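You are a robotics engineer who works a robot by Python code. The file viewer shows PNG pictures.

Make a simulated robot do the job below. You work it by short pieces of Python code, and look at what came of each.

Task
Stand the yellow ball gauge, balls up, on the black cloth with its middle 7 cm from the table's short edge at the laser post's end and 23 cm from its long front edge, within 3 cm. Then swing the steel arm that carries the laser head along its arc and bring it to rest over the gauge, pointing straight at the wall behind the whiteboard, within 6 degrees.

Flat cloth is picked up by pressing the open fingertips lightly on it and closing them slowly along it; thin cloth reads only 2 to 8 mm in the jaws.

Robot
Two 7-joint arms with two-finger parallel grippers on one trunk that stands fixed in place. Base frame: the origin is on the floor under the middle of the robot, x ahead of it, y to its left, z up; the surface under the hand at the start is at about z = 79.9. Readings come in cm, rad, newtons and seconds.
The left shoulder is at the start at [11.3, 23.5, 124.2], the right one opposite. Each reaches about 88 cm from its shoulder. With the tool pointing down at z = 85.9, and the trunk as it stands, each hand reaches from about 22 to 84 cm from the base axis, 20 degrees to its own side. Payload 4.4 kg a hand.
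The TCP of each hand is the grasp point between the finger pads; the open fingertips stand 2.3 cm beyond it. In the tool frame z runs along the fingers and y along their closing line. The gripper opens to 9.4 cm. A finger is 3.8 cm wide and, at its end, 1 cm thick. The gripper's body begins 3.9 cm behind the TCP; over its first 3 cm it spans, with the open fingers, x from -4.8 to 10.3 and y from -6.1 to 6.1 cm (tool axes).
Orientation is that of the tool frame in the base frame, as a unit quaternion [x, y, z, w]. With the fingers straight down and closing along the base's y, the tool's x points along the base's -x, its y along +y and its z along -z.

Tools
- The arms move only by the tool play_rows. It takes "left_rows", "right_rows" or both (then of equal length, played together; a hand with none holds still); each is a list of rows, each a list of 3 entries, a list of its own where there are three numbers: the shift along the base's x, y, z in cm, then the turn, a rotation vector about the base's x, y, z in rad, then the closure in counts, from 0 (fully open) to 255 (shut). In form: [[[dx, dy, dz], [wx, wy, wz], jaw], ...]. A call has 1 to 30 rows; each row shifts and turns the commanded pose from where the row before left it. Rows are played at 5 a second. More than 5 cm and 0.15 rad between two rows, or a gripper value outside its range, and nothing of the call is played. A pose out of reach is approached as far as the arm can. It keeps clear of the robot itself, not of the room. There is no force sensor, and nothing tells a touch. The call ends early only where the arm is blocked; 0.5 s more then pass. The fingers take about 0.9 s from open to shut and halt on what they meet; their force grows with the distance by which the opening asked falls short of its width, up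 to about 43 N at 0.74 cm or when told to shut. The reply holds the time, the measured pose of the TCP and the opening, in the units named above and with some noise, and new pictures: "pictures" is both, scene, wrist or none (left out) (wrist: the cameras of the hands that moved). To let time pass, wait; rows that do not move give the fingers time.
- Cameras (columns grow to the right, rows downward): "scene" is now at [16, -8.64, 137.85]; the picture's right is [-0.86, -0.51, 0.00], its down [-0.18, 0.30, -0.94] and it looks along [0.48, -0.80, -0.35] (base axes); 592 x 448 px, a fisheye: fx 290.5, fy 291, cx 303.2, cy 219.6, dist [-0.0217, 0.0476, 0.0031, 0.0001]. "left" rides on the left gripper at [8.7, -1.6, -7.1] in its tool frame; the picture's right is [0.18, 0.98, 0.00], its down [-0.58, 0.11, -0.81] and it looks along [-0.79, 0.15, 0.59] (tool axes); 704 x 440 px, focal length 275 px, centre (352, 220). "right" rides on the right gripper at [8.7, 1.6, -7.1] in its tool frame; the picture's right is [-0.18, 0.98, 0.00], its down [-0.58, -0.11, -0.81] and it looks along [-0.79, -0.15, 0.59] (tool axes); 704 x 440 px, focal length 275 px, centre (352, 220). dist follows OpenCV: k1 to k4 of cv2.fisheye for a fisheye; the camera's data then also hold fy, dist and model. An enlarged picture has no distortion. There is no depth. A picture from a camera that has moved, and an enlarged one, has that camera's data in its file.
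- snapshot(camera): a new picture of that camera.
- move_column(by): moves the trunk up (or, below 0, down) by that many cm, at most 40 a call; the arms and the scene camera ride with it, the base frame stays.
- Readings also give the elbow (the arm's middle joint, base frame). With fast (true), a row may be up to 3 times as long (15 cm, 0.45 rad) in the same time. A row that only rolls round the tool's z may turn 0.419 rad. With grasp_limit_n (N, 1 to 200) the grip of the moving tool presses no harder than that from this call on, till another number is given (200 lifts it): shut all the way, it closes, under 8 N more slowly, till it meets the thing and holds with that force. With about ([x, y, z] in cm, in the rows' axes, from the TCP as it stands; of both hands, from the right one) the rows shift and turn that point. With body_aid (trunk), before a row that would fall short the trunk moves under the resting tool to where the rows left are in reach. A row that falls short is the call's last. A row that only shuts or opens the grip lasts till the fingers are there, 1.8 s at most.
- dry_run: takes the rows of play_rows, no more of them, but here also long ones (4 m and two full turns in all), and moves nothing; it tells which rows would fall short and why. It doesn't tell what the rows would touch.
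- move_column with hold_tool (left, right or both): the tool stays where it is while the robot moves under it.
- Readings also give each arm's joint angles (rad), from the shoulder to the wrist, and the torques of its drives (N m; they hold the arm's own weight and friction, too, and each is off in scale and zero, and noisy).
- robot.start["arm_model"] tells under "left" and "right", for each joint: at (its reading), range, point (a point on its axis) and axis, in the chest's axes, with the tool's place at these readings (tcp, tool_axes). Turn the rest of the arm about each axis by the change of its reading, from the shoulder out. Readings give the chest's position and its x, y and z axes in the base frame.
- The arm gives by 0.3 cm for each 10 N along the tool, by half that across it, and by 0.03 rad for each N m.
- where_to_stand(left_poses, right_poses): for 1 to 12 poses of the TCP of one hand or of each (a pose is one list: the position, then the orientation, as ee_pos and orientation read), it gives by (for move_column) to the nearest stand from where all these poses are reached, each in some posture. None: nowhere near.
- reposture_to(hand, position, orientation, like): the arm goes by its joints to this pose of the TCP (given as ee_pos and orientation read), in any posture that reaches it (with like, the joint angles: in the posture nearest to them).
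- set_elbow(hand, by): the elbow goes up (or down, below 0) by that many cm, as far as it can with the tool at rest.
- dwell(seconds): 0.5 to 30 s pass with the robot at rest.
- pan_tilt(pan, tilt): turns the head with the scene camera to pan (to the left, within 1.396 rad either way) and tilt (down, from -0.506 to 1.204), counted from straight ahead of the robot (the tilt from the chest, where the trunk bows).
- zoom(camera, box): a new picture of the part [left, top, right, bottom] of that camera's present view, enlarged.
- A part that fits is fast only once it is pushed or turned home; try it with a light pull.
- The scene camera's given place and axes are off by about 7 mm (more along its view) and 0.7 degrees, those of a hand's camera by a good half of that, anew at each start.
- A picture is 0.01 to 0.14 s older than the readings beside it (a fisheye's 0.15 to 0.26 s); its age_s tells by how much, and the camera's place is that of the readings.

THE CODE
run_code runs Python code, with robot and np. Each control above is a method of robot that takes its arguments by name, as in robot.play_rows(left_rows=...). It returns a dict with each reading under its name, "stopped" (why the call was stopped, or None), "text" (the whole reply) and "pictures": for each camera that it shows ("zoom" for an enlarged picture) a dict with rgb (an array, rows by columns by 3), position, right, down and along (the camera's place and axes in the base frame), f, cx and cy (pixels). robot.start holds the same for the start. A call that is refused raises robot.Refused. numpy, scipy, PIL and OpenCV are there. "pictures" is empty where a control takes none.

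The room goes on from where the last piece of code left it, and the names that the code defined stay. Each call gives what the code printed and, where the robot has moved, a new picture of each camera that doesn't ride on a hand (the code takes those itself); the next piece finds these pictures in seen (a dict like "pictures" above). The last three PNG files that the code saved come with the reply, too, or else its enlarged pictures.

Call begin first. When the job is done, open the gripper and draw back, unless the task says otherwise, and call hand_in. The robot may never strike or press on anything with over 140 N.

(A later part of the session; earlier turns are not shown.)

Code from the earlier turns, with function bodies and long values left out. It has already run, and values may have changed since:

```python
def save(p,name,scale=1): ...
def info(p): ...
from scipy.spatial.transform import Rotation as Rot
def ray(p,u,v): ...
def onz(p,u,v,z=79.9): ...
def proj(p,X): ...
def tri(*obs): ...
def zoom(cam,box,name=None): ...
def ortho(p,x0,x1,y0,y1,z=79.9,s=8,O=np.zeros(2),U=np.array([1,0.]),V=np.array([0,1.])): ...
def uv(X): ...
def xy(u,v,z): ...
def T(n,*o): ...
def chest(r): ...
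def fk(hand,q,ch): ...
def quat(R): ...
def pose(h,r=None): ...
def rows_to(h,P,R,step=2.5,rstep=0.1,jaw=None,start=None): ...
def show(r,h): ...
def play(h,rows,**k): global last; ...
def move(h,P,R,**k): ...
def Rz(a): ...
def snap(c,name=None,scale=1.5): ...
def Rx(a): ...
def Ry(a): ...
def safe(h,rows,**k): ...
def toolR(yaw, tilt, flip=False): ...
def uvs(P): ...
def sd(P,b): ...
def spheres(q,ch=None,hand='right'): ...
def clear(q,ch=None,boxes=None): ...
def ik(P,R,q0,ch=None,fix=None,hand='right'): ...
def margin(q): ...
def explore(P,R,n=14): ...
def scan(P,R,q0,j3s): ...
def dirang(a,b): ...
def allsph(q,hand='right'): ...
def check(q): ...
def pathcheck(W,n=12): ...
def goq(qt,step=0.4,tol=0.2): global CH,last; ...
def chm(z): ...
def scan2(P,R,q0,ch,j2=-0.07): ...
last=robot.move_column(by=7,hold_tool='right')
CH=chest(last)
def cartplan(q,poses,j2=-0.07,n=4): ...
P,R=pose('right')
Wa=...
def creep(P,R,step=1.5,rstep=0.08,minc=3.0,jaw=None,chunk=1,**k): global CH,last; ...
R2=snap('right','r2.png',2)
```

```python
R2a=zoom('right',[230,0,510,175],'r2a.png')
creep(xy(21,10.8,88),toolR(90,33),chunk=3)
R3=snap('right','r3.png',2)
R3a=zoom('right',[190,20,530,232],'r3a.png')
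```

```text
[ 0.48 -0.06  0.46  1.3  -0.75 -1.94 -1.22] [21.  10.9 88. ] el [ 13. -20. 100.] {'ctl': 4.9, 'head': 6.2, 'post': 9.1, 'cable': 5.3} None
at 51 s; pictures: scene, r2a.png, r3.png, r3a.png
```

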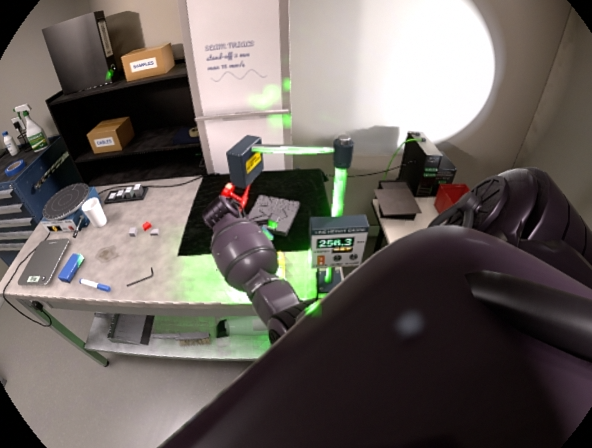

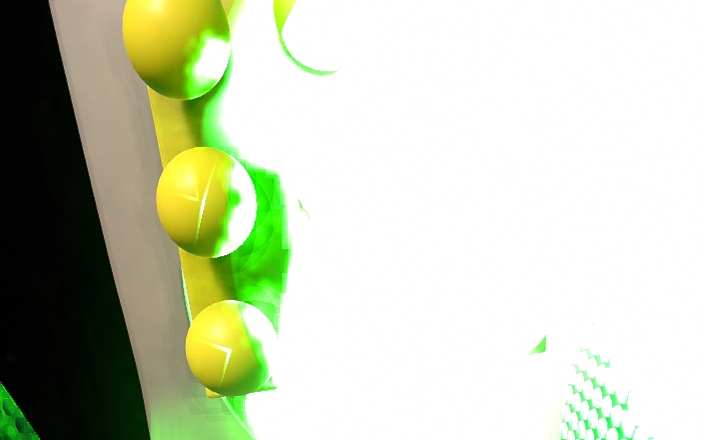

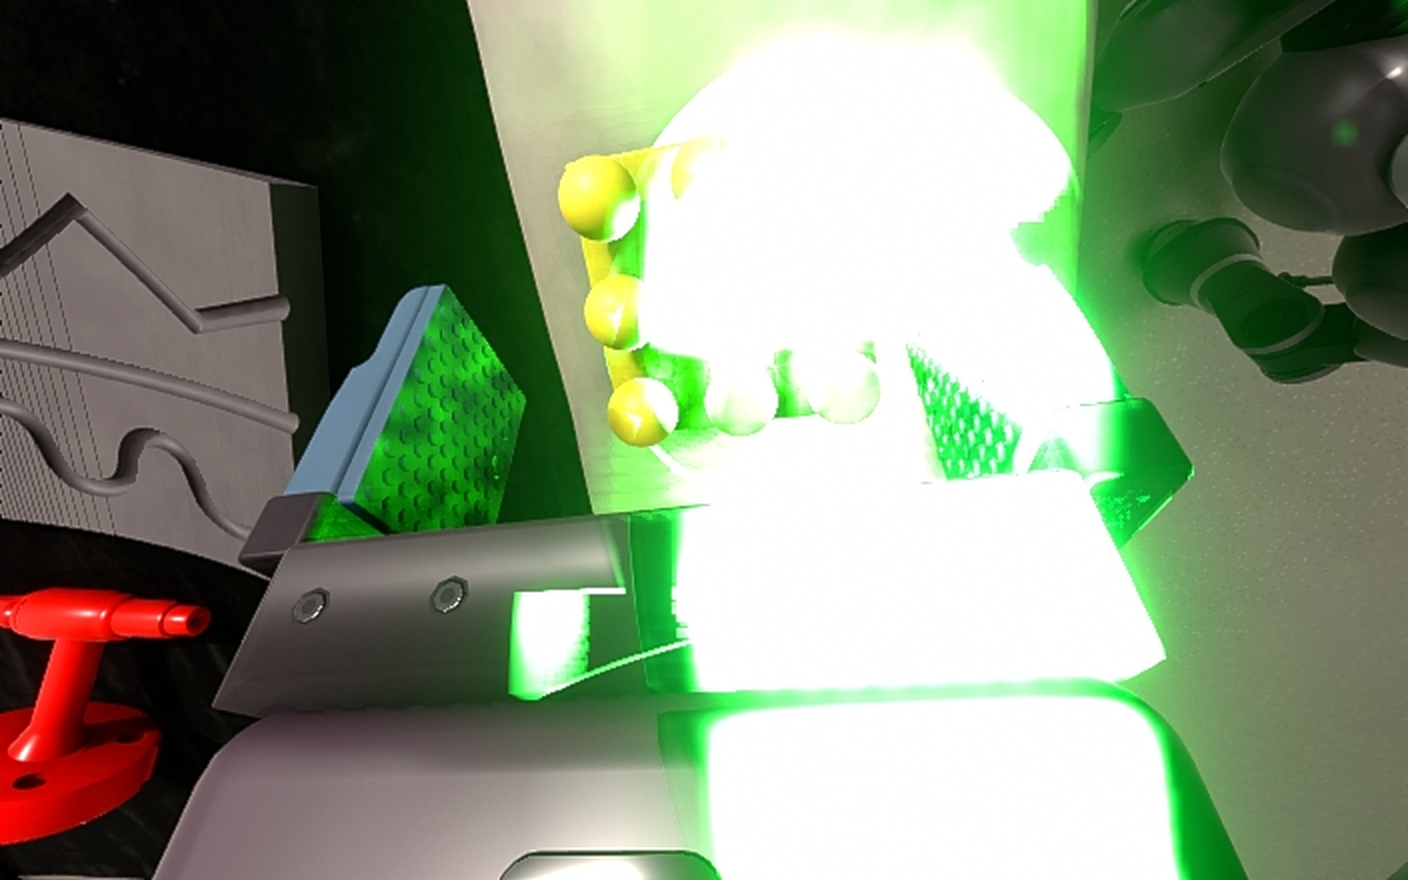

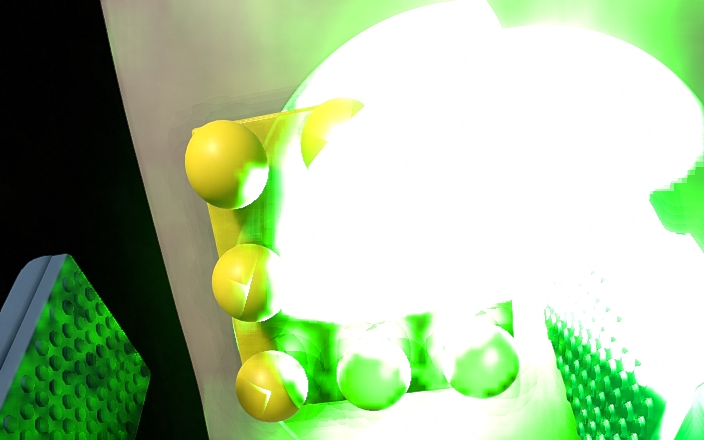

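```python
b1=T('b1',(R2a,176,40),(R3a,227,164)); b2=T('b2',(R2a,206,202),(R3a,251,283)); b3=T('b3',(R2a,232,347),(R3a,272,386))
for z in (82.3,82.7,83.1):
    print(z,[uv(onz(R3a,*p,z)).round(2)[:2] for p in [(227,164),(251,283),(272,386),(374,374),(482,361)]])
for z in (80.7,81):
    print('plate',z,uv(onz(R3a,192,129,z)),uv(onz(R3a,320,106,z)),uv(onz(R3a,231,310,z)),uv(onz(R3a,512,302,z)),uv(onz(R2a,207,397,z)),uv(onz(R2a,546,351,z)))
P,R=pose('right')
for x in (1.9,-1.9):
    for y in (4.7,-4.7): print(x,y,proj(R3,P+R@np.array([x,y,2.3])))
print('seen',np.array([443,285])/2,np.array([526,402])/2,np.array([697,150])/1.5,np.array([680,262])/1.5)
F=[]
for px in [np.array([443,285])/2,np.array([526,402])/2,np.array([697,150])/1.5,np.array([680,262])/1.5]:
    o,d=ray(R3,*px); o=R.T@(o-P); d=R.T@d; X=o+d*(2.3-o[2])/d[2]; print('tool coords at z=2.3',X)
print('front edge',uv(onz(R3,1088/2,20/2)),uv(onz(R3,1079/2,260/2)))
print('cloth edge',uv(onz(R3,468/2,0)),uv(onz(R3,594/2,510/2)), 'grey plate',uv(onz(R3,318/2,187/2)))
```

```text
b1 [ 50.596 -42.906  82.944] [16.093 13.493 82.944] [0.05, 0.05]
b2 [ 52.644 -40.651  83.428] [19.137 13.383 83.428] [0.05, 0.05]
b3 [ 54.728 -38.536  83.429] [22.106 13.397 83.429] [0.05, 0.05]
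82.3 [array([16.05, 13.61]), array([19.27, 13.63]), array([22.45, 13.65]), array([22.48, 10.46]), array([22.5 ,  7.26])]
82.7 [array([16.08, 13.51]), array([19.22, 13.53]), array([22.33, 13.55]), array([22.36, 10.43]), array([22.37,  7.3 ])]
83.1 [array([16.12, 13.4 ]), array([19.18, 13.42]), array([22.21, 13.44]), array([22.24, 10.4 ]), array([22.25,  7.35])]
plate 80.7 [14.82  14.853 80.7  ] [14.879 11.021 80.7  ] [20.193 14.903 80.7  ] [21.21   6.031 80.7  ] [23.425 14.984 80.7  ] [23.496  6.07  80.7  ]
plate 81 [14.864 14.76  81.   ] [14.922 10.992 81.   ] [20.148 14.81  81.   ] [21.149  6.084 81.   ] [23.391 14.902 81.   ] [23.461  6.131 81.   ]
1.9 4.7 [461.11  116.924]
1.9 -4.7 [236.96  152.819]
-1.9 4.7 [451.225 184.131]
-1.9 -4.7 [272.929 206.592]
seen [221.5 142.5] [263. 201.] [464.667 100.   ] [453.333 174.667]
tool coords at z=2.3 [ 2.528 -5.052  2.3  ]
tool coords at z=2.3 [-1.356 -5.022  2.3  ]
tool coords at z=2.3 [2.599 4.738 2.3  ]
tool coords at z=2.3 [-1.246  4.733  2.3  ]
front edge [13.745 -0.128 79.9  ] [20.051 -0.346 79.9  ]
cloth edge [10.018 16.9   79.9  ] [26.951 17.078 79.9  ] grey plate [13.938 23.673 79.9  ]
at 51 s; pictures: none, as the robot has not moved
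```

```python
Rg=toolR(90,33)
creep(xy(19.9,10.3,87.3),Rg,chunk=2)
creep(xy(19.9,10.3,85.2),Rg,step=1.0,chunk=3)
show(last,'right'); print(np.degrees(Rot.from_matrix(pose('right')[1]@Rg.T).as_rotvec()))
R4=snap('right','r4.png',2)
R4a=zoom('right',[170,20,550,258],'r4a.png')
```

```text
[ 0.44 -0.05  0.44  1.32 -0.73 -1.94 -1.21] [20.  10.1 87.2] el [ 12. -20. 100.] {'ctl': 4.3, 'head': 7.0, 'post': 8.1, 'cable': 4.4} None
[ 0.44 -0.04  0.44  1.26 -0.72 -1.88 -1.18] [19.9 10.5 85.3] el [ 12. -20. 100.] {'ctl': 4.1, 'head': 8.5, 'post': 7.9, 'cable': 3.8} None
stopped None | pos [ 51.09 -38.05  85.34] uv [19.913 10.455 85.34 ] q [-0.373, 0.883, -0.111, -0.261] w 9.41 
  joints [0.438, -0.044, 0.442, 1.262, -0.717, -1.883, -1.18] elbow [23.87, -22.71, 99.61] [ 11.881 -19.74   99.61 ] chest [3.12, -0.05, 132.72] 
  tau [18.38, 3.29, -2.33, 8.52, -0.46, -0.25, 0.0]
[-0.028 -0.078  0.123]
at 53 s; pictures: scene, r4.png, r4a.png
```

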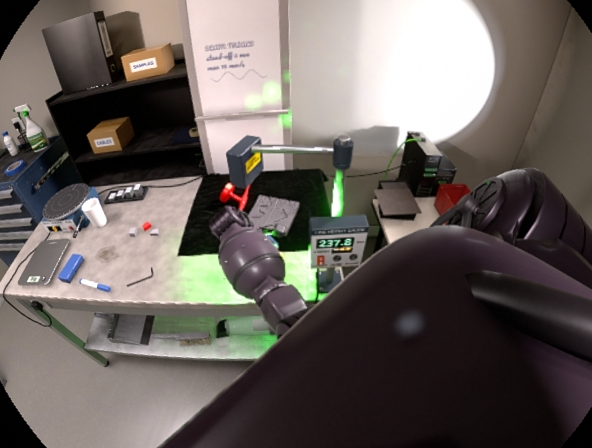

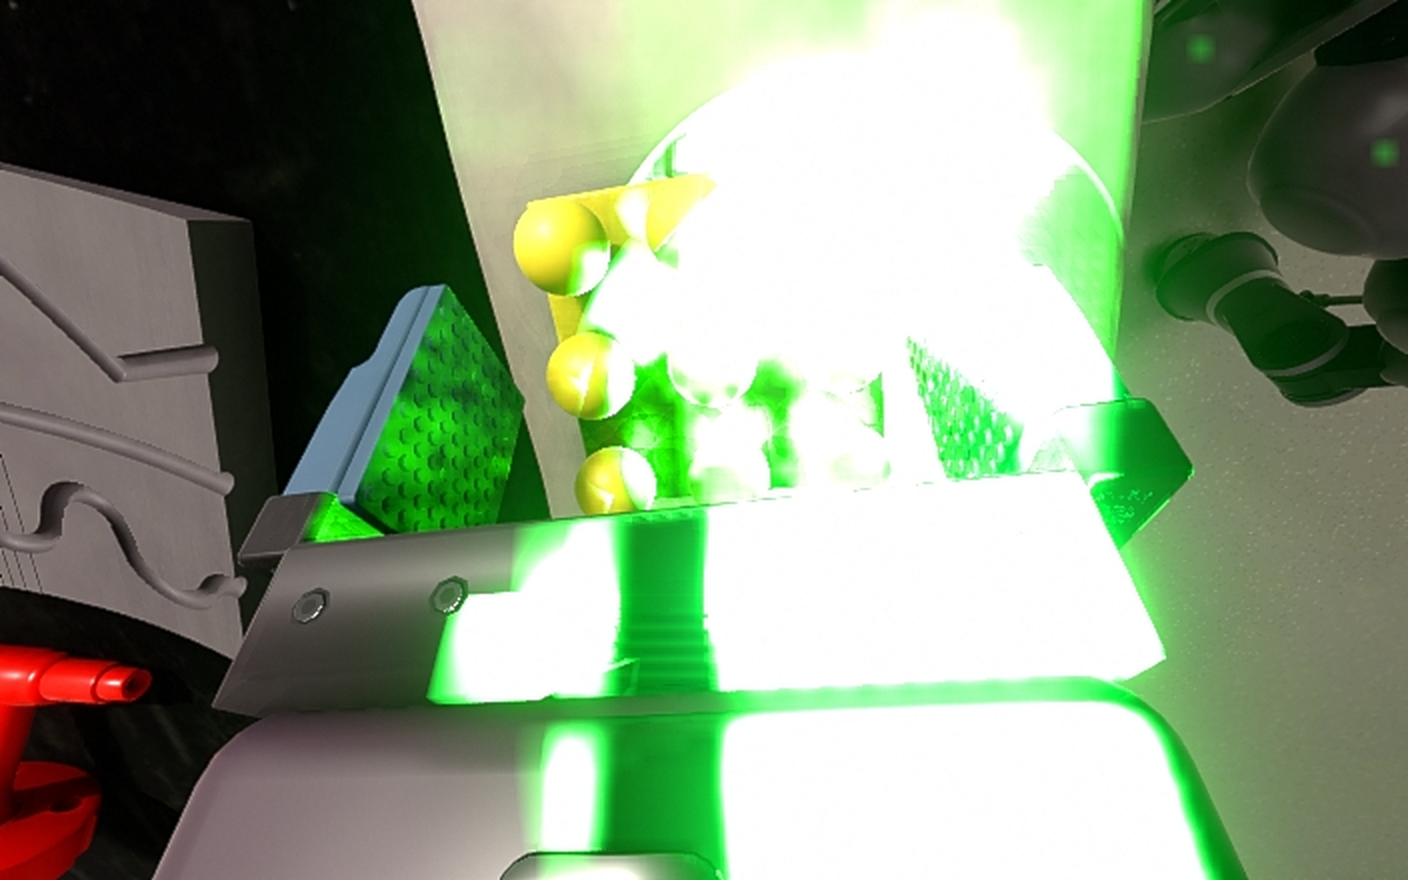

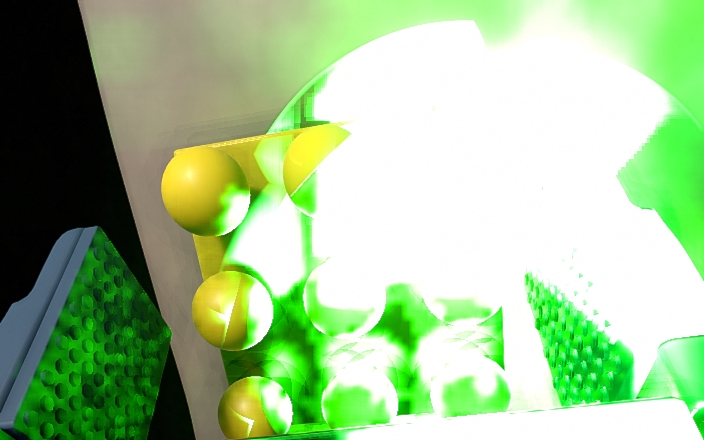

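```python
T('b1',(R2a,176,40),(R3a,227,164),(R4a,206,191)); T('b2',(R2a,206,202),(R3a,251,283),(R4a,233,311))
T('corner',(R3a,192,129),(R4a,175,151))
for z in (81.1,81.5): print(z,'plate back',uv(onz(R4a,193,240,z)),uv(onz(R4a,223,378,z)),'front',uv(onz(R4a,503,330,z)),uv(onz(R4a,504,365,z)))
P,R=pose('right')
for x,y in [(-1.356,-5.022),(-1.246,4.733)]: print('finger low corner as the camera sees it',uv(P+R@np.array([x,y,2.3])))
```

```text
b1 [ 50.6   -42.782  83.251] [16.184 13.409 83.251] [0.07, 0.07, 0.06]
b2 [ 52.623 -40.604  83.544] [19.156 13.335 83.544] [0.07, 0.04, 0.05]
corner [ 50.498 -44.179  82.347] [15.114 14.312 82.347] [0.06, 0.06]
81.1 plate back [17.466 14.882 81.1  ] [21.863 15.006 81.1  ] front [21.306  6.18  81.1  ] [22.413  6.192 81.1  ]
81.5 plate back [17.44  14.719 81.5  ] [21.718 14.84  81.5  ] front [21.176  6.252 81.5  ] [22.254  6.264 81.5  ]
finger low corner as the camera sees it [19.81  15.48  82.679]
finger low corner as the camera sees it [19.697  5.726 82.726]
at 53 s; pictures: none, as the robot has not moved
```

```python
creep(xy(19.45,10.4,83.2),Rg,step=0.8,chunk=3)
show(last,'right')
R5=snap('right','r5.png',1.5)
if abs(last['right_ee_pos'][2]-83.2)<0.3:
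    play('right',[[[0,0,0],[0,0,0],255]],grasp_limit_n=30)
    last=robot.dwell(seconds=0.7); show(last,'right')
    R6=snap('right','r6.png',1.5)
```

```text
[ 0.43 -0.04  0.45  1.22 -0.7  -1.83 -1.15] [19.3 10.3 83.1] el [ 11. -20. 100.] {'ctl': 3.7, 'head': 10.0, 'post': 7.4, 'cable': 3.2} None
stopped None | pos [ 50.57 -38.41  83.06] uv [19.292 10.334 83.06 ] q [-0.372, 0.883, -0.111, -0.262] w 9.41 
  joints [0.429, -0.038, 0.449, 1.215, -0.703, -1.834, -1.154] elbow [23.45, -23.02, 99.59] [ 11.366 -19.824  99.59 ] chest [3.11, -0.06, 132.72] 
  tau [17.8, 4.12, -2.2, 8.55, -0.4, -0.2, -0.01]
stopped None | pos [ 50.56 -38.42  83.07] uv [19.278 10.334 83.07 ] q [-0.369, 0.885, -0.111, -0.261] w 8.3 
  joints [0.431, -0.038, 0.452, 1.211, -0.703, -1.836, -1.147] elbow [23.15, -23.19, 99.46] [ 11.035 -19.92   99.46 ] chest [3.1, -0.05, 132.72] 
  tau [18.15, 4.14, -2.24, 8.24, -0.45, -0.25, 0.0]
stopped None | pos [ 50.56 -38.42  83.07] uv [19.278 10.334 83.07 ] q [-0.369, 0.885, -0.111, -0.261] w 8.3 
  joints [0.431, -0.038, 0.452, 1.211, -0.703, -1.836, -1.147] elbow [23.15, -23.19, 99.46] [ 11.035 -19.92   99.46 ] chest [3.1, -0.05, 132.72] 
  tau [18.15, 3.87, -2.37, 8.29, -0.49, -0.22, 0.04]
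at 56 s; pictures: scene, r5.png, r6.png
```

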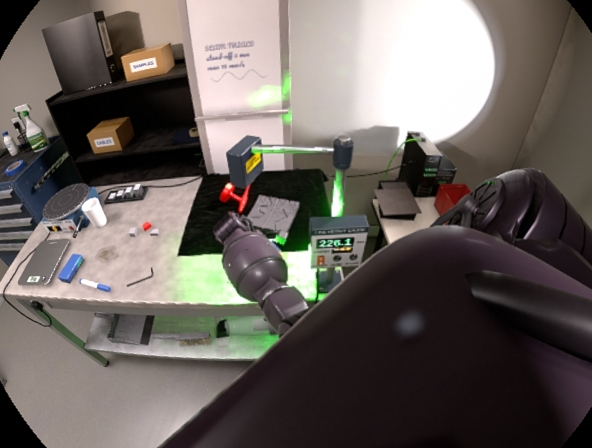

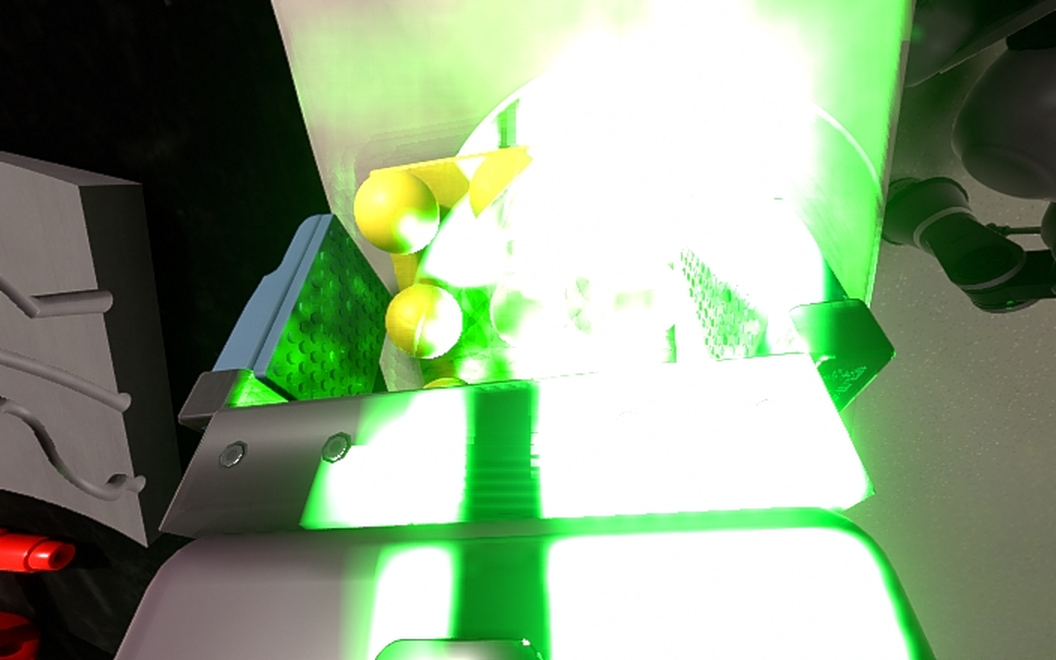

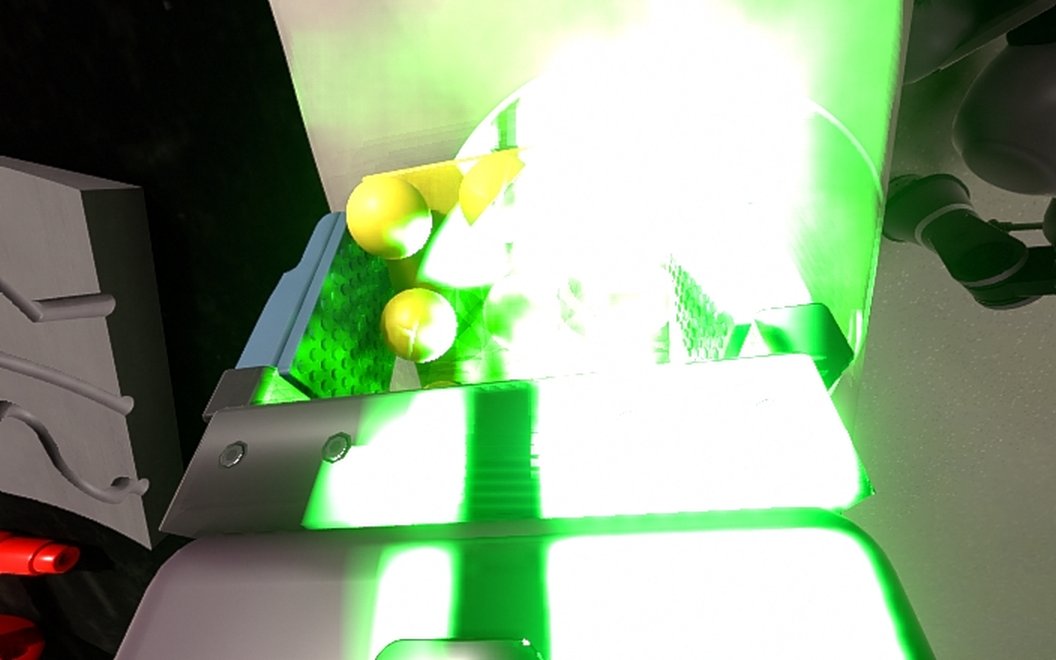

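```python
Pgrasp,Rgrasp=pose('right')
creep(xy(20,10.5,87.6),Rgrasp,step=1.0,chunk=5)
show(last,'right')
R7=snap('right','r7.png',1.5)
T('grey plate top corner',(R3,270/2,182/2),(R4,188/2,221/2),(R2,252/2,24/2))
T('grey plate bottom corner',(R3,318/2,187/2),(R4,251/2,220/2),(R2,305/2,45/2))
```

```text
[ 0.46 -0.05  0.46  1.32 -0.75 -1.93 -1.22] [20.2 10.7 87.8] el [ 12. -20. 100.] {'ctl': 4.4, 'head': 6.5, 'post': 8.2, 'cable': 4.7} None
stopped None | pos [ 51.45 -38.02  87.79] uv [20.186 10.691 87.79 ] q [-0.369, 0.885, -0.111, -0.261] w 8.3 
  joints [0.456, -0.054, 0.456, 1.318, -0.749, -1.934, -1.222] elbow [24.07, -22.59, 100.21] [ 12.107 -19.681 100.21 ] chest [3.11, -0.07, 132.74] 
  tau [19.32, 4.36, -2.97, 8.23, -0.57, -0.27, 0.08]
grey plate top corner [ 56.047 -50.978  82.633] [14.123 23.032 82.633] [0.05, 0.12, 0.11]
grey plate bottom corner [ 56.066 -51.017  80.735] [14.108 23.072 80.735] [0.03, 0.08, 0.1]
at 57 s; pictures: scene, r7.png
```

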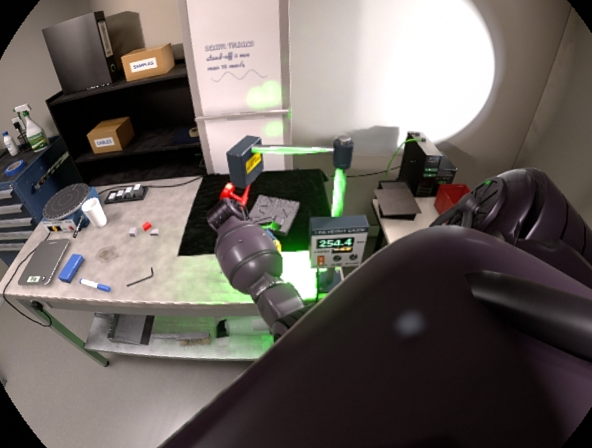

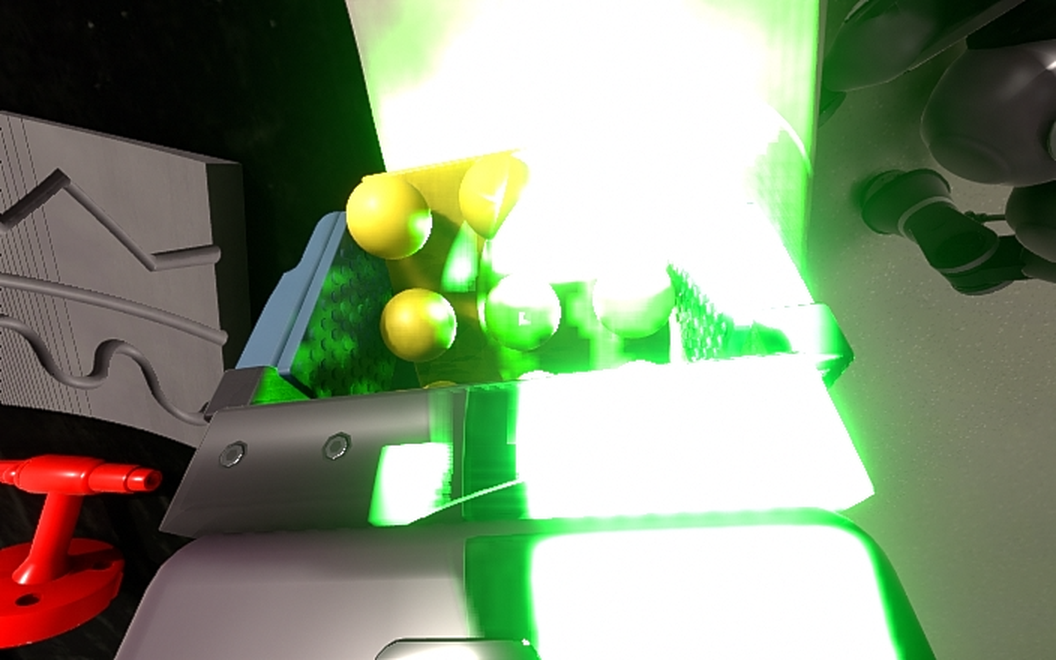

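```python
def scan3(P,R,ch,j3s,q0=[0.6,0,0.6,1.2,-0.8,-1.7,-1.4]):
    q=np.array(q0,float); s=''
    for j in j3s:
        q2,e=ik(P,R,q,ch=ch,fix=(2,j))
        if e>0.05 or abs(q2[2]-j)>0.02: s+=' | %.1f x'%j; continue
        q=q2;c=clear(q,ch)
        s+=' | %.1f: J2 %.2f c%.1f h%.1f t%.1f'%(j,q[1],min(c['ctl'][0],c['cable'][0]),c['head'][0],c['table'][0])
    return s
for z in (132.7,126,121.6,118):
    for (u,v) in [(19,18),(19,23),(15,23),(11,23),(7,23)]:
        print(z,(u,v),scan3(xy(u,v,86.5 if u>7 else 83.2),Rgrasp,chm(z),[0.6,0.9,1.2,1.5,1.8]))
```

```text
132.7 (19, 18)  | 0.6: J2 0.06 c2.0 h6.6 t13.8 | 0.9: J2 -0.05 c5.4 h5.7 t14.3 | 1.2: J2 -0.12 c8.3 h4.3 t14.9 | 1.5: J2 -0.15 c9.6 h2.6 t14.9 | 1.8: J2 -0.14 c9.6 h0.9 t14.9
132.7 (19, 23)  | 0.6: J2 0.19 c-1.4 h2.6 t14.9 | 0.9: J2 0.12 c1.4 h2.0 t14.9 | 1.2: J2 0.06 c3.9 h1.1 t14.9 | 1.5: J2 0.04 c6.1 h-0.3 t14.9 | 1.8: J2 0.05 c8.0 h-2.4 t14.9
132.7 (15, 23)  | 0.6: J2 0.20 c-3.3 h5.3 t14.4 | 0.9: J2 0.11 c-0.0 h4.1 t14.7 | 1.2: J2 0.04 c2.8 h2.8 t14.9 | 1.5: J2 0.02 c5.2 h0.7 t14.9 | 1.8: J2 0.03 c7.3 h-1.9 t14.9
132.7 (11, 23)  | 0.6: J2 0.22 c-4.4 h6.7 t13.9 | 0.9: J2 0.11 c-1.4 h5.8 t14.3 | 1.2: J2 0.04 c1.5 h4.0 t14.9 | 1.5: J2 0.01 c3.9 h1.6 t14.9 | 1.8: J2 0.02 c6.1 h-1.3 t14.9
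132.7 (7, 23)  | 0.6: J2 0.26 c-7.5 h10.1 t11.3 | 0.9: J2 0.16 c-4.1 h8.2 t11.6 | 1.2: J2 0.09 c-1.1 h5.7 t11.6 | 1.5: J2 0.06 c1.0 h2.9 t11.6 | 1.8: J2 0.07 c2.7 h-0.0 t11.6
126 (19, 18)  | 0.6: J2 0.03 c1.4 h8.6 t9.1 | 0.9: J2 -0.10 c6.7 h8.0 t11.0 | 1.2: J2 -0.19 c9.6 h7.2 t13.2 | 1.5: J2 -0.22 c9.6 h5.8 t14.7 | 1.8: J2 -0.21 c9.6 h4.2 t14.9
126 (19, 23)  | 0.6: J2 0.15 c-0.4 h8.2 t10.7 | 0.9: J2 0.04 c3.9 h7.6 t12.0 | 1.2: J2 -0.04 c7.4 h6.4 t13.9 | 1.5: J2 -0.07 c10.0 h4.3 t14.9 | 1.8: J2 -0.06 c11.7 h2.1 t14.9
126 (15, 23)  | 0.6: J2 0.18 c-2.6 h8.6 t9.7 | 0.9: J2 0.05 c2.0 h8.0 t10.9 | 1.2: J2 -0.03 c5.9 h7.0 t13.1 | 1.5: J2 -0.07 c8.8 h4.7 t14.7 | 1.8: J2 -0.05 c10.7 h1.8 t14.9
126 (11, 23)  | 0.6: J2 0.21 c-4.2 h9.0 t8.9 | 0.9: J2 0.07 c0.1 h8.4 t10.0 | 1.2: J2 -0.02 c4.1 h7.5 t12.2 | 1.5: J2 -0.05 c6.7 h5.3 t14.4 | 1.8: J2 -0.04 c8.4 h1.8 t14.9
126 (7, 23)  | 0.6: J2 0.25 c-6.6 h12.3 t7.0 | 0.9: J2 0.11 c-3.2 h11.5 t7.8 | 1.2: J2 0.02 c0.9 h10.3 t9.8 | 1.5: J2 -0.02 c3.6 h7.4 t11.3 | 1.8: J2 -0.00 c5.5 h3.4 t11.6
121.6 (19, 18)  | 0.6 x | 0.9: J2 -0.12 c7.7 h9.3 t7.8 | 1.2: J2 -0.22 c9.6 h8.4 t10.7 | 1.5: J2 -0.26 c9.6 h7.4 t13.6 | 1.8: J2 -0.24 c9.6 h6.3 t14.9
121.6 (19, 23)  | 0.6 x | 0.9: J2 0.01 c5.5 h9.1 t8.3 | 1.2: J2 -0.08 c9.9 h8.3 t10.9 | 1.5: J2 -0.12 c11.5 h7.2 t13.9 | 1.8: J2 -0.10 c12.8 h5.4 t14.9
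121.6 (15, 23)  | 0.6 x | 0.9: J2 0.03 c3.3 h9.5 t7.3 | 1.2: J2 -0.06 c8.1 h8.4 t10.0 | 1.5: J2 -0.10 c10.9 h6.9 t13.3 | 1.8: J2 -0.09 c12.1 h4.7 t14.9
121.6 (11, 23)  | 0.6 x | 0.9: J2 0.06 c0.7 h9.8 t6.3 | 1.2: J2 -0.04 c5.8 h8.8 t9.1 | 1.5: J2 -0.08 c8.3 h7.3 t12.6 | 1.8: J2 -0.07 c10.1 h4.5 t14.9
121.6 (7, 23)  | 0.6: J2 0.27 c-7.9 h13.7 t3.1 | 0.9: J2 0.10 c-2.7 h12.9 t4.2 | 1.2: J2 -0.00 c2.3 h11.8 t6.5 | 1.5: J2 -0.05 c5.2 h10.3 t9.8 | 1.8: J2 -0.03 c7.2 h5.8 t11.6
118 (19, 18)  | 0.6 x | 0.9: J2 -0.13 c9.1 h9.7 t4.9 | 1.2: J2 -0.24 c9.6 h9.5 t8.3 | 1.5: J2 -0.28 c9.6 h8.5 t11.8 | 1.8: J2 -0.26 c9.6 h7.3 t14.5
118 (19, 23)  | 0.6 x | 0.9: J2 -0.00 c5.8 h10.4 t4.6 | 1.2: J2 -0.10 c10.6 h9.5 t8.2 | 1.5: J2 -0.15 c11.9 h8.5 t12.0 | 1.8: J2 -0.13 c12.9 h7.1 t14.7
118 (15, 23)  | 0.6 x | 0.9: J2 0.03 c4.1 h10.7 t3.5 | 1.2: J2 -0.08 c9.2 h9.5 t7.0 | 1.5: J2 -0.12 c11.3 h8.1 t11.2 | 1.8: J2 -0.11 c12.2 h6.3 t14.5
118 (11, 23)  | 0.6 x | 0.9: J2 0.07 c2.1 h11.0 t2.4 | 1.2: J2 -0.04 c7.3 h9.9 t5.8 | 1.5: J2 -0.09 c9.9 h8.4 t10.2 | 1.8: J2 -0.07 c11.3 h6.0 t14.2
118 (7, 23)  | 0.6 x | 0.9: J2 0.11 c-1.7 h14.1 t0.7 | 1.2: J2 -0.01 c3.9 h12.9 t3.5 | 1.5: J2 -0.06 c6.7 h11.5 t7.3 | 1.8: J2 -0.04 c8.8 h8.2 t11.0
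at 57 s; pictures: none, as the robot has not moved
```

```python
def status(tag=''):
    global CH
    CH=chest(last); q=np.array(last['right_joint angles']); c=check(q)
    print(tag,q.round(2),uv(last['right_ee_pos']).round(1),'el',uv(last['right_elbow']).round(1),'chz',CH[0][2],'w',last['right_gripper_width'],{k:round(v,1) for k,v in c.items() if k in('ctl','head','cable','post')},last['stopped'])
    return c
def swivel(j2=-0.03,j3max=1.6):
    global last
    q=np.array(last['right_joint angles']); t,R,p,_=fk('right',q,CH); best=None; qq=q
    for j in np.arange(q[2]+0.04,j3max+1e-6,0.04):
        qq,e=ik(t,R,qq,fix=(2,j))
        if e>0.05 or qq[1]<j2 or clear(qq)['head'][0]<4.5: break
        best=qq
    if best is None: print('no swivel'); return
    dz=fk('right',best,CH)[2][3][2]-p[3][2]
    print('want',best.round(2),'dz %.1f'%dz)
    if dz>0.3:
        last=robot.set_elbow(hand='right',by=float(dz)); status('elbow')
creep(xy(20,14.5,86.8),Rgrasp,step=1.4,chunk=3)
swivel()
```

```text
[ 0.53  0.02  0.49  1.16 -0.71 -1.87 -1.19] [19.8 14.4 86.8] el [ 12. -16. 102.] {'ctl': 2.7, 'head': 6.7, 'post': 8.6, 'cable': 4.0} None
HALT
want [ 0.55 -0.02  0.57  1.16 -0.79 -1.83 -1.23] dz 0.3
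elbow [ 0.53  0.02  0.49  1.16 -0.71 -1.87 -1.19] [19.8 14.4 86.8] el [ 12.3 -16.3 101.5] chz 132.74 w 8.3 {'ctl': 2.8, 'head': 6.8, 'post': 8.7, 'cable': 4.0} None
at 59 s; pictures: scene
```

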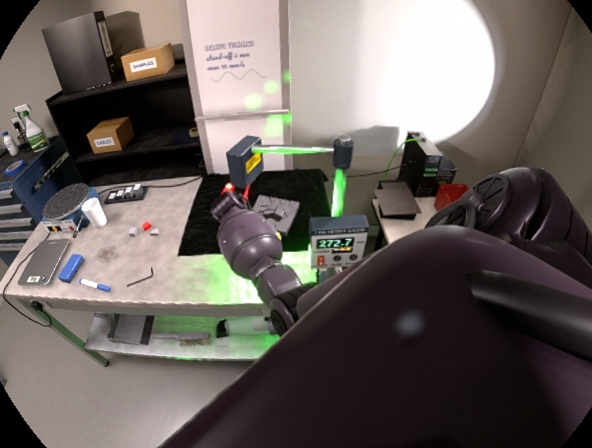

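```python
last=robot.set_elbow(hand='right',by=1.0); status('elbow'); print(last['text'][-300:])
```

```text
elbow [ 0.46  0.26  0.06  1.15 -0.22 -1.99 -0.93] [20.  14.2 86.7] el [  6.  -12.  101.9] chz 132.77 w 8.3 {'ctl': -3.5, 'head': 6.8, 'post': 2.7, 'cable': 0.6} stopped (right hand): the arm was blocked; the commanded pose is now the measured one
[25.29, -32.34, 101.89]
trunk travel left (down, up): [-33.5, 5.3]
chest position: [3.11, -0.03, 132.77]
chest axes: [[1.0, 0.0, -0.0027], [0.0, 1.0, -0.0002], [0.0027, 0.0002, 1.0]]
head pan, tilt: [-0.848, 0.749]
stopped (right hand): the arm was blocked; the commanded pose is now the measured one
at 60 s; pictures: scene
```

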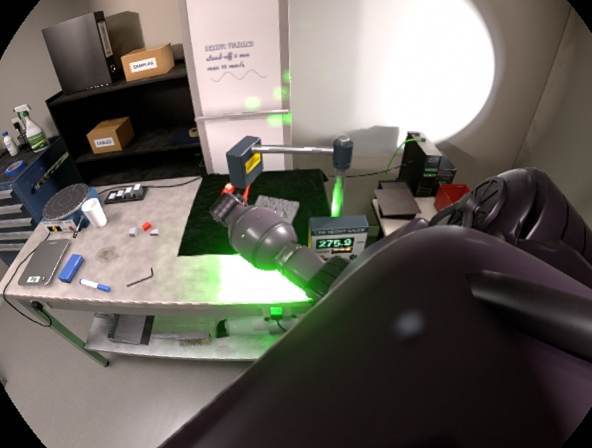

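```python
show(last,'right')
Zc=zoom('scene',[270,200,390,320],'zc.png')
ok=goq([0.50,0.13,0.28,1.16,-0.47,-1.94,-1.06],step=0.3,tol=0.15)
if ok: ok=goq([0.55,-0.02,0.57,1.16,-0.79,-1.83,-1.23],step=0.3,tol=0.15)
status()
Zd=zoom('scene',[290,200,380,290],'zd.png')
```

```text
stopped stopped (right hand): the arm was blocked; the commanded pose is now the measured one | pos [ 53.82 -40.59  86.71] uv [20.002 14.182 86.71 ] q [-0.371, 0.884, -0.112, -0.263] w 8.3 
  joints [0.461, 0.258, 0.065, 1.148, -0.223, -1.99, -0.932] elbow [25.29, -32.34, 101.89] [  5.981 -11.998 101.89 ] chest [3.11, -0.03, 132.77] 
  tau [20.05, 7.46, 1.91, 8.35, -0.53, -0.37, -0.01]
[ 0.51  0.12  0.3   1.16 -0.5  -1.93 -1.08] err 0.03 None minclear 0.5 t 61.4
[ 0.55 -0.02  0.56  1.16 -0.78 -1.83 -1.23] err 0.01 None minclear 3.8 t 62.6
 [ 0.55 -0.02  0.56  1.16 -0.78 -1.83 -1.23] [20.  14.5 86.9] el [ 13.9 -16.7 101.7] chz 132.75 w 8.3 {'ctl': 3.8, 'head': 6.6, 'post': 8.9, 'cable': 4.9} None
at 63 s; pictures: scene, zc.png, zd.png
```

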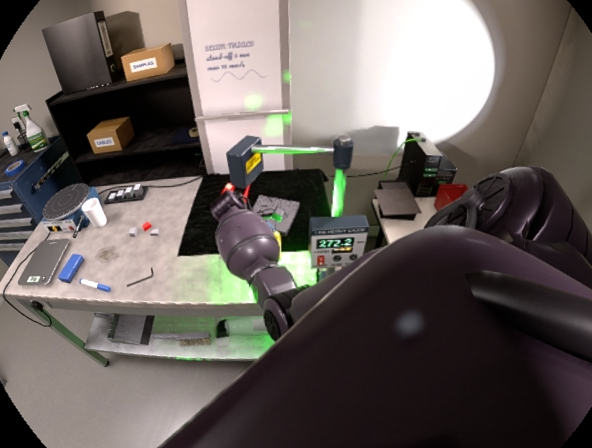

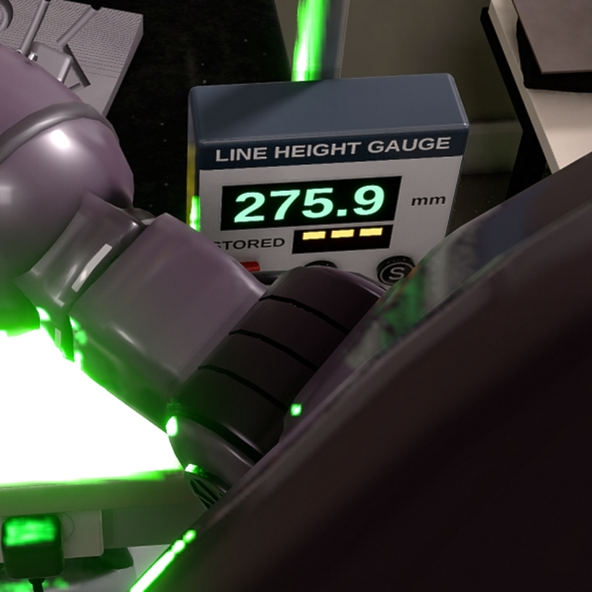

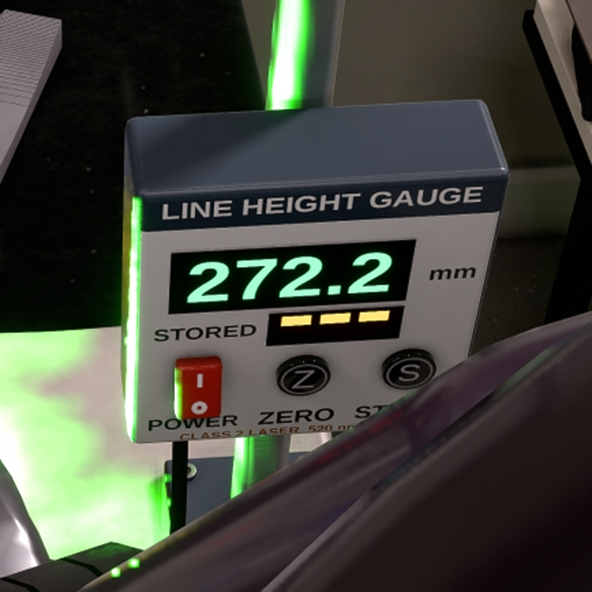

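```python
def best_q(P,R,q,j2=-0.02,ch=None):
    # swivel that gives the most clearance with joint 2 >= j2, near the present one
    cands=[]
    for j in np.arange(q[2]-0.1,q[2]+0.31,0.04):
        qq,e=ik(P,R,q,ch=ch,fix=(2,j))
        if e>0.05 or qq[1]<j2 or margin(qq)<0.04: continue
        c=clear(qq,ch); cands.append((min(c['ctl'][0]+1,c['cable'][0]+1,c['head'][0],c['table'][0]),qq))
    if not cands: return None,None
    return max(cands,key=lambda x:x[0])
def stepto(P,R,j2=-0.02,minc=3.0):
    global last,CH
    CH=chest(last); q=np.array(last['right_joint angles'])
    # remove the model's small offset at the present pose
    t,_,_,_=fk('right',q,CH); off=t-np.array(last['right_ee_pos'])
    m,qq=best_q(P+off,R,q,j2)
    if qq is None or m<minc: print('no good posture',m,qq); return False
    try: last=robot.reposture_to(hand='right',position=list(map(float,P)),orientation=quat(R),like=qq.tolist())
    except robot.Refused as e: print('refused',qq.round(2),e); return False
    status('->'); 
    return not last['stopped'] and np.abs(np.array(last['right_joint angles'])-qq).max()<0.12
for (u,v) in [(19.7,16),(19.3,17.3)]:
    if not stepto(xy(u,v,86.8),Rgrasp): break
```

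```text
refused [ 0.6  -0.02  0.66  1.09 -0.85 -1.78 -1.25] it found no way there; nothing moved
at 63 s; pictures: scene
```

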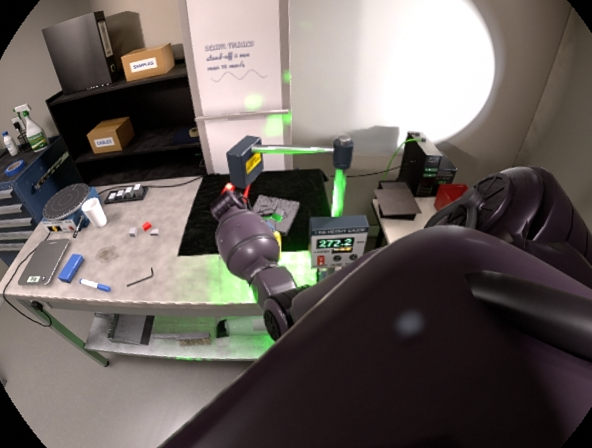

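```python
ok=stepto(xy(20,17,86.8),Rgrasp,j2=0.015)
if ok:
    last=robot.move_column(by=-1.5,hold_tool='right'); status('col')
```

```text
-> [ 0.61  0.04  0.58  1.04 -0.76 -1.8  -1.2 ] [20.  16.9 86.8] el [ 13.8 -14.1 103.2] chz 132.75 w 8.3 {'ctl': 2.7, 'head': 6.2, 'post': 8.6, 'cable': 4.8} None
col [ 0.61  0.03  0.59  1.1  -0.78 -1.84 -1.24] [20.  17.  86.8] el [ 14.4 -14.4 101.7] chz 131.15 w 8.3 {'ctl': 3.2, 'head': 6.8, 'post': 9.1, 'cable': 4.1} None
at 65 s; pictures: scene
```

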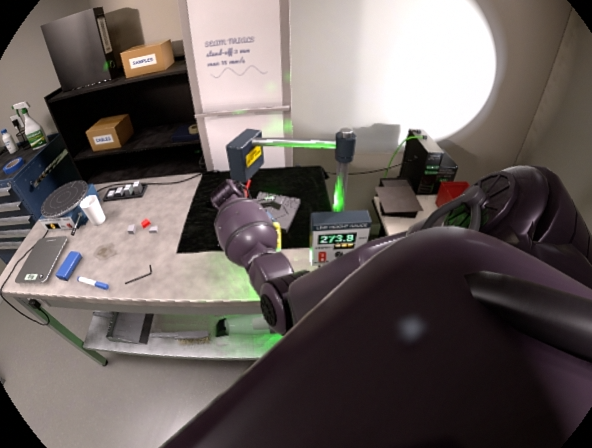

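```python
def col(by):
    global last
    last=robot.move_column(by=by,hold_tool='right'); c=status('col')
    return not last['stopped'] and min(c['ctl'],c['head'],c['cable'])>2
ok=col(-1.5) and stepto(xy(20,18.5,87.5),Rgrasp,j2=0.015) and col(-1.5) and stepto(xy(19.5,20.3,87.5),Rgrasp,j2=0.015) and col(-1.5)
print(ok)
R8=snap('right','r8.png',1.5)
```

```text
col [ 0.61  0.02  0.58  1.16 -0.79 -1.88 -1.27] [20.  17.1 86.9] el [ 14.1 -14.3  99.9] chz 129.75 w 8.3 {'ctl': 3.2, 'head': 7.1, 'post': 9.1, 'cable': 3.2} None
-> [ 0.65  0.04  0.62  1.12 -0.81 -1.86 -1.28] [19.9 18.5 87.4] el [ 14.8 -13.4 100.9] chz 129.63 w 8.3 {'ctl': 2.7, 'head': 6.5, 'post': 8.9, 'cable': 3.7} None
col [ 0.66  0.04  0.61  1.17 -0.82 -1.9  -1.32] [20.  18.6 87.6] el [ 15.1 -13.1  99.5] chz 128.29 w 8.3 {'ctl': 2.9, 'head': 6.9, 'post': 9.1, 'cable': 3.0} None
refused [ 0.73  0.02  0.75  1.11 -0.93 -1.82 -1.36] it found no way there; nothing moved
False
at 67 s; pictures: scene, r8.png
```

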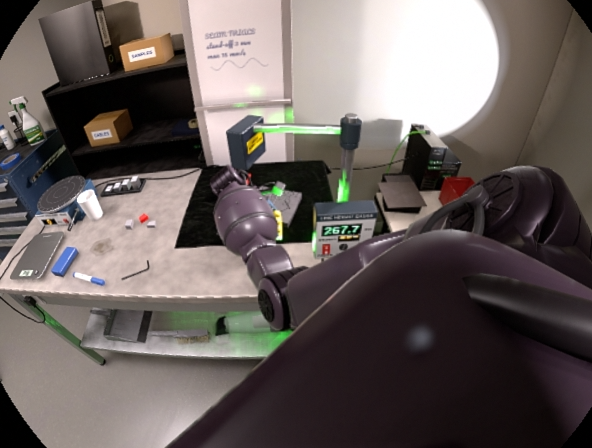

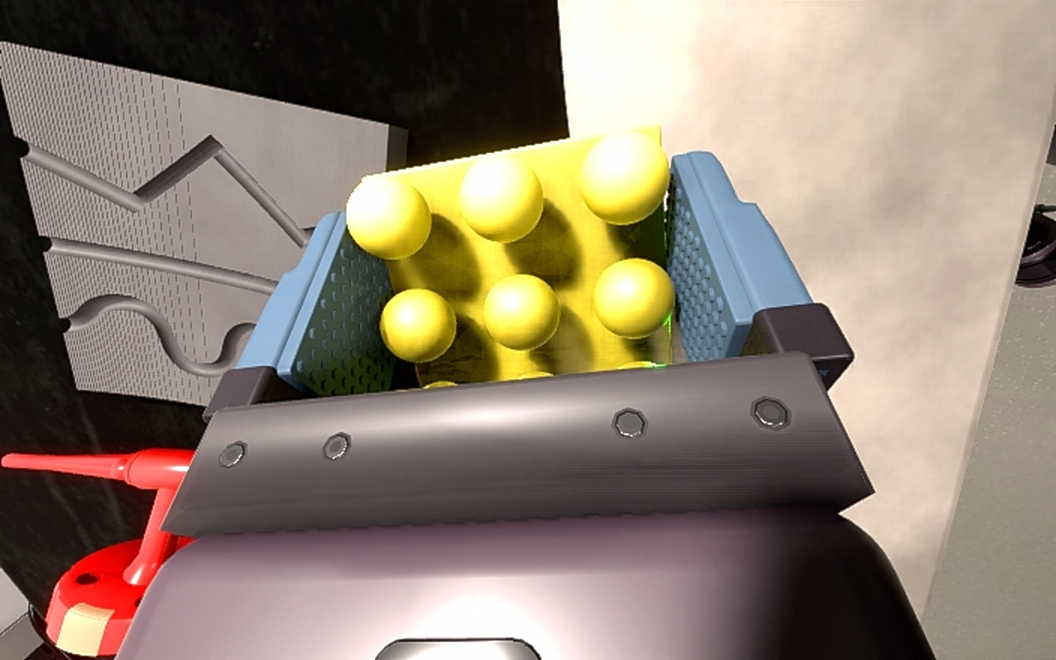

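```python
for z in (132.7,126,121.6):
    ch=chm(z)
    for yaw in (-30,-60,-90,-120):
        R=toolR(yaw,33); P=xy(6,23,83.2); res=[]
        for seed in ([0.9,1.5,-1.2,1.7,0.5,-1.2,-1.0],[0.9,1.5,-1.2,1.7,-2.5,1.2,2.0],[0.9,1.5,-1.2,1.7,-1.0,1.2,-1.0]):
            for j3 in (-0.9,-1.3,-1.7):
                q,e=ik(P,R,np.array(seed,float),ch=ch,fix=(2,j3))
                if e<0.05 and abs(q[2]-j3)<0.02:
                    c=clear(q,ch); res.append((min(v[0] for k,v in c.items()),q,c))
        res.sort(key=lambda x:-x[0])
        for m,q,c in res[:2]: print(z,yaw,m,q.round(2),'el',uv(fk('right',q,ch)[2][3]).round(0),{k:v for k,v in c.items() if k in('ctl','post','rod')})
```

```text
132.7 -30 3.1 [ 0.52  1.28 -1.3   1.41  0.53 -0.37 -1.83] el [-17.   1. 122.] {'ctl': (3.2, 1), 'post': (3.1, 1), 'rod': (9.4, 1)}
132.7 -30 3.1 [ 0.52  1.28 -1.3   1.41 -2.61  0.37  1.32] el [-17.   1. 122.] {'ctl': (3.2, 1), 'post': (3.1, 1), 'rod': (9.4, 1)}
132.7 -60 6.1 [ 0.75  1.29 -1.7   1.29  0.05  0.1  -1.61] el [-14.   4. 125.] {'ctl': (6.1, 1), 'post': (6.3, 1), 'rod': (8.9, 1)}
132.7 -60 6.1 [ 0.75  1.29 -1.7   1.29  0.05  0.1  -1.61] el [-14.   4. 125.] {'ctl': (6.1, 1), 'post': (6.3, 1), 'rod': (8.9, 1)}
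132.7 -90 7.8 [ 0.55  1.23 -1.3   1.08 -0.55  0.58 -1.62] el [-15.   2. 121.] {'ctl': (7.8, 1), 'post': (8.8, 1), 'rod': (11.3, 1)}
132.7 -90 7.8 [ 0.55  1.23 -1.3   1.08 -0.55  0.58 -1.62] el [-15.   2. 121.] {'ctl': (7.8, 1), 'post': (8.8, 1), 'rod': (11.3, 1)}
132.7 -120 6.6 [ 0.63  1.11 -1.3   0.81 -0.64  1.01 -2.04] el [-11.   2. 119.] {'ctl': (6.6, 1), 'post': (6.6, 1), 'rod': (7.8, 0)}
132.7 -120 6.6 [ 0.63  1.11 -1.3   0.81 -0.64  1.01 -2.04] el [-11.   2. 119.] {'ctl': (6.6, 1), 'post': (6.6, 1), 'rod': (7.8, 0)}
126 -30 3.6 [ 0.6   1.46 -1.3   1.63  0.57 -0.43 -1.8 ] el [-19.   2. 122.] {'ctl': (3.8, 1), 'post': (3.6, 1), 'rod': (10.2, 1)}
126 -30 3.6 [ 0.6   1.46 -1.3   1.63 -2.57  0.43  1.35] el [-19.   2. 122.] {'ctl': (3.8, 1), 'post': (3.6, 1), 'rod': (10.2, 1)}
126 -60 6.7 [ 0.58  1.47 -1.3   1.51 -1.32  0.19 -0.34] el [-19.   2. 122.] {'ctl': (6.7, 1), 'post': (7.0, 1), 'rod': (11.9, 1)}
126 -60 6.7 [ 0.87  1.48 -1.7   1.52 -0.63  0.07 -0.91] el [-16.   4. 125.] {'ctl': (6.7, 1), 'post': (6.8, 1), 'rod': (10.2, 1)}
126 -90 9.0 [ 0.88  1.44 -1.7   1.33 -0.22  0.49 -1.76] el [-15.   5. 123.] {'ctl': (9.0, 1), 'post': (9.0, 0), 'rod': (10.3, 0)}
126 -90 9.0 [ 0.88  1.44 -1.7   1.33 -0.22  0.49 -1.76] el [-15.   5. 123.] {'ctl': (9.0, 1), 'post': (9.0, 0), 'rod': (10.3, 0)}
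126 -120 9.0 [ 0.68  1.33 -1.3   1.12 -0.64  0.95 -1.93] el [-15.   4. 119.] {'ctl': (9.0, 1), 'post': (9.1, 0), 'rod': (10.1, 0)}
126 -120 9.0 [ 0.68  1.33 -1.3   1.12 -0.64  0.95 -1.93] el [-15.   4. 119.] {'ctl': (9.0, 1), 'post': (9.1, 0), 'rod': (10.1, 0)}
121.6 -30 3.9 [ 0.36  1.57 -0.9   1.78  0.68 -0.51 -1.95] el [-21.   2. 119.] {'ctl': (3.9, 1), 'post': (4.0, 1), 'rod': (11.7, 1)}
121.6 -30 3.9 [ 0.36  1.57 -0.9   1.78 -2.46  0.51  1.2 ] el [-21.   2. 119.] {'ctl': (3.9, 1), 'post': (4.0, 1), 'rod': (11.7, 1)}
121.6 -60 7.0 [ 0.65  1.63 -1.3   1.67 -1.36  0.17 -0.24] el [-19.   3. 122.] {'ctl': (7.0, 1), 'post': (7.2, 1), 'rod': (11.9, 1)}
121.6 -60 7.0 [ 0.35  1.58 -0.9   1.66 -1.51  0.28 -0.17] el [-21.   2. 120.] {'ctl': (7.0, 1), 'post': (7.3, 1), 'rod': (13.4, 1)}
121.6 -90 9.4 [ 0.4   1.54 -0.9   1.49 -0.81  0.58 -1.31] el [-20.   2. 118.] {'ctl': (9.4, 1), 'post': (10.1, 1), 'rod': (13.7, 0)}
121.6 -90 9.4 [ 0.68  1.59 -1.3   1.5  -0.54  0.51 -1.5 ] el [-18.   4. 121.] {'ctl': (9.4, 1), 'post': (10.0, 1), 'rod': (11.7, 0)}
121.6 -120 9.2 [ 0.5   1.45 -0.9   1.3  -0.83  0.99 -1.78] el [-18.   3. 116.] {'ctl': (9.2, 0), 'post': (9.4, 4), 'rod': (11.8, 0)}
121.6 -120 9.2 [ 0.5   1.45 -0.9   1.3  -0.83  0.99 -1.78] el [-18.   3. 116.] {'ctl': (9.2, 0), 'post': (9.4, 4), 'rod': (11.8, 0)}
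at 67 s; pictures: none, as the robot has not moved
```

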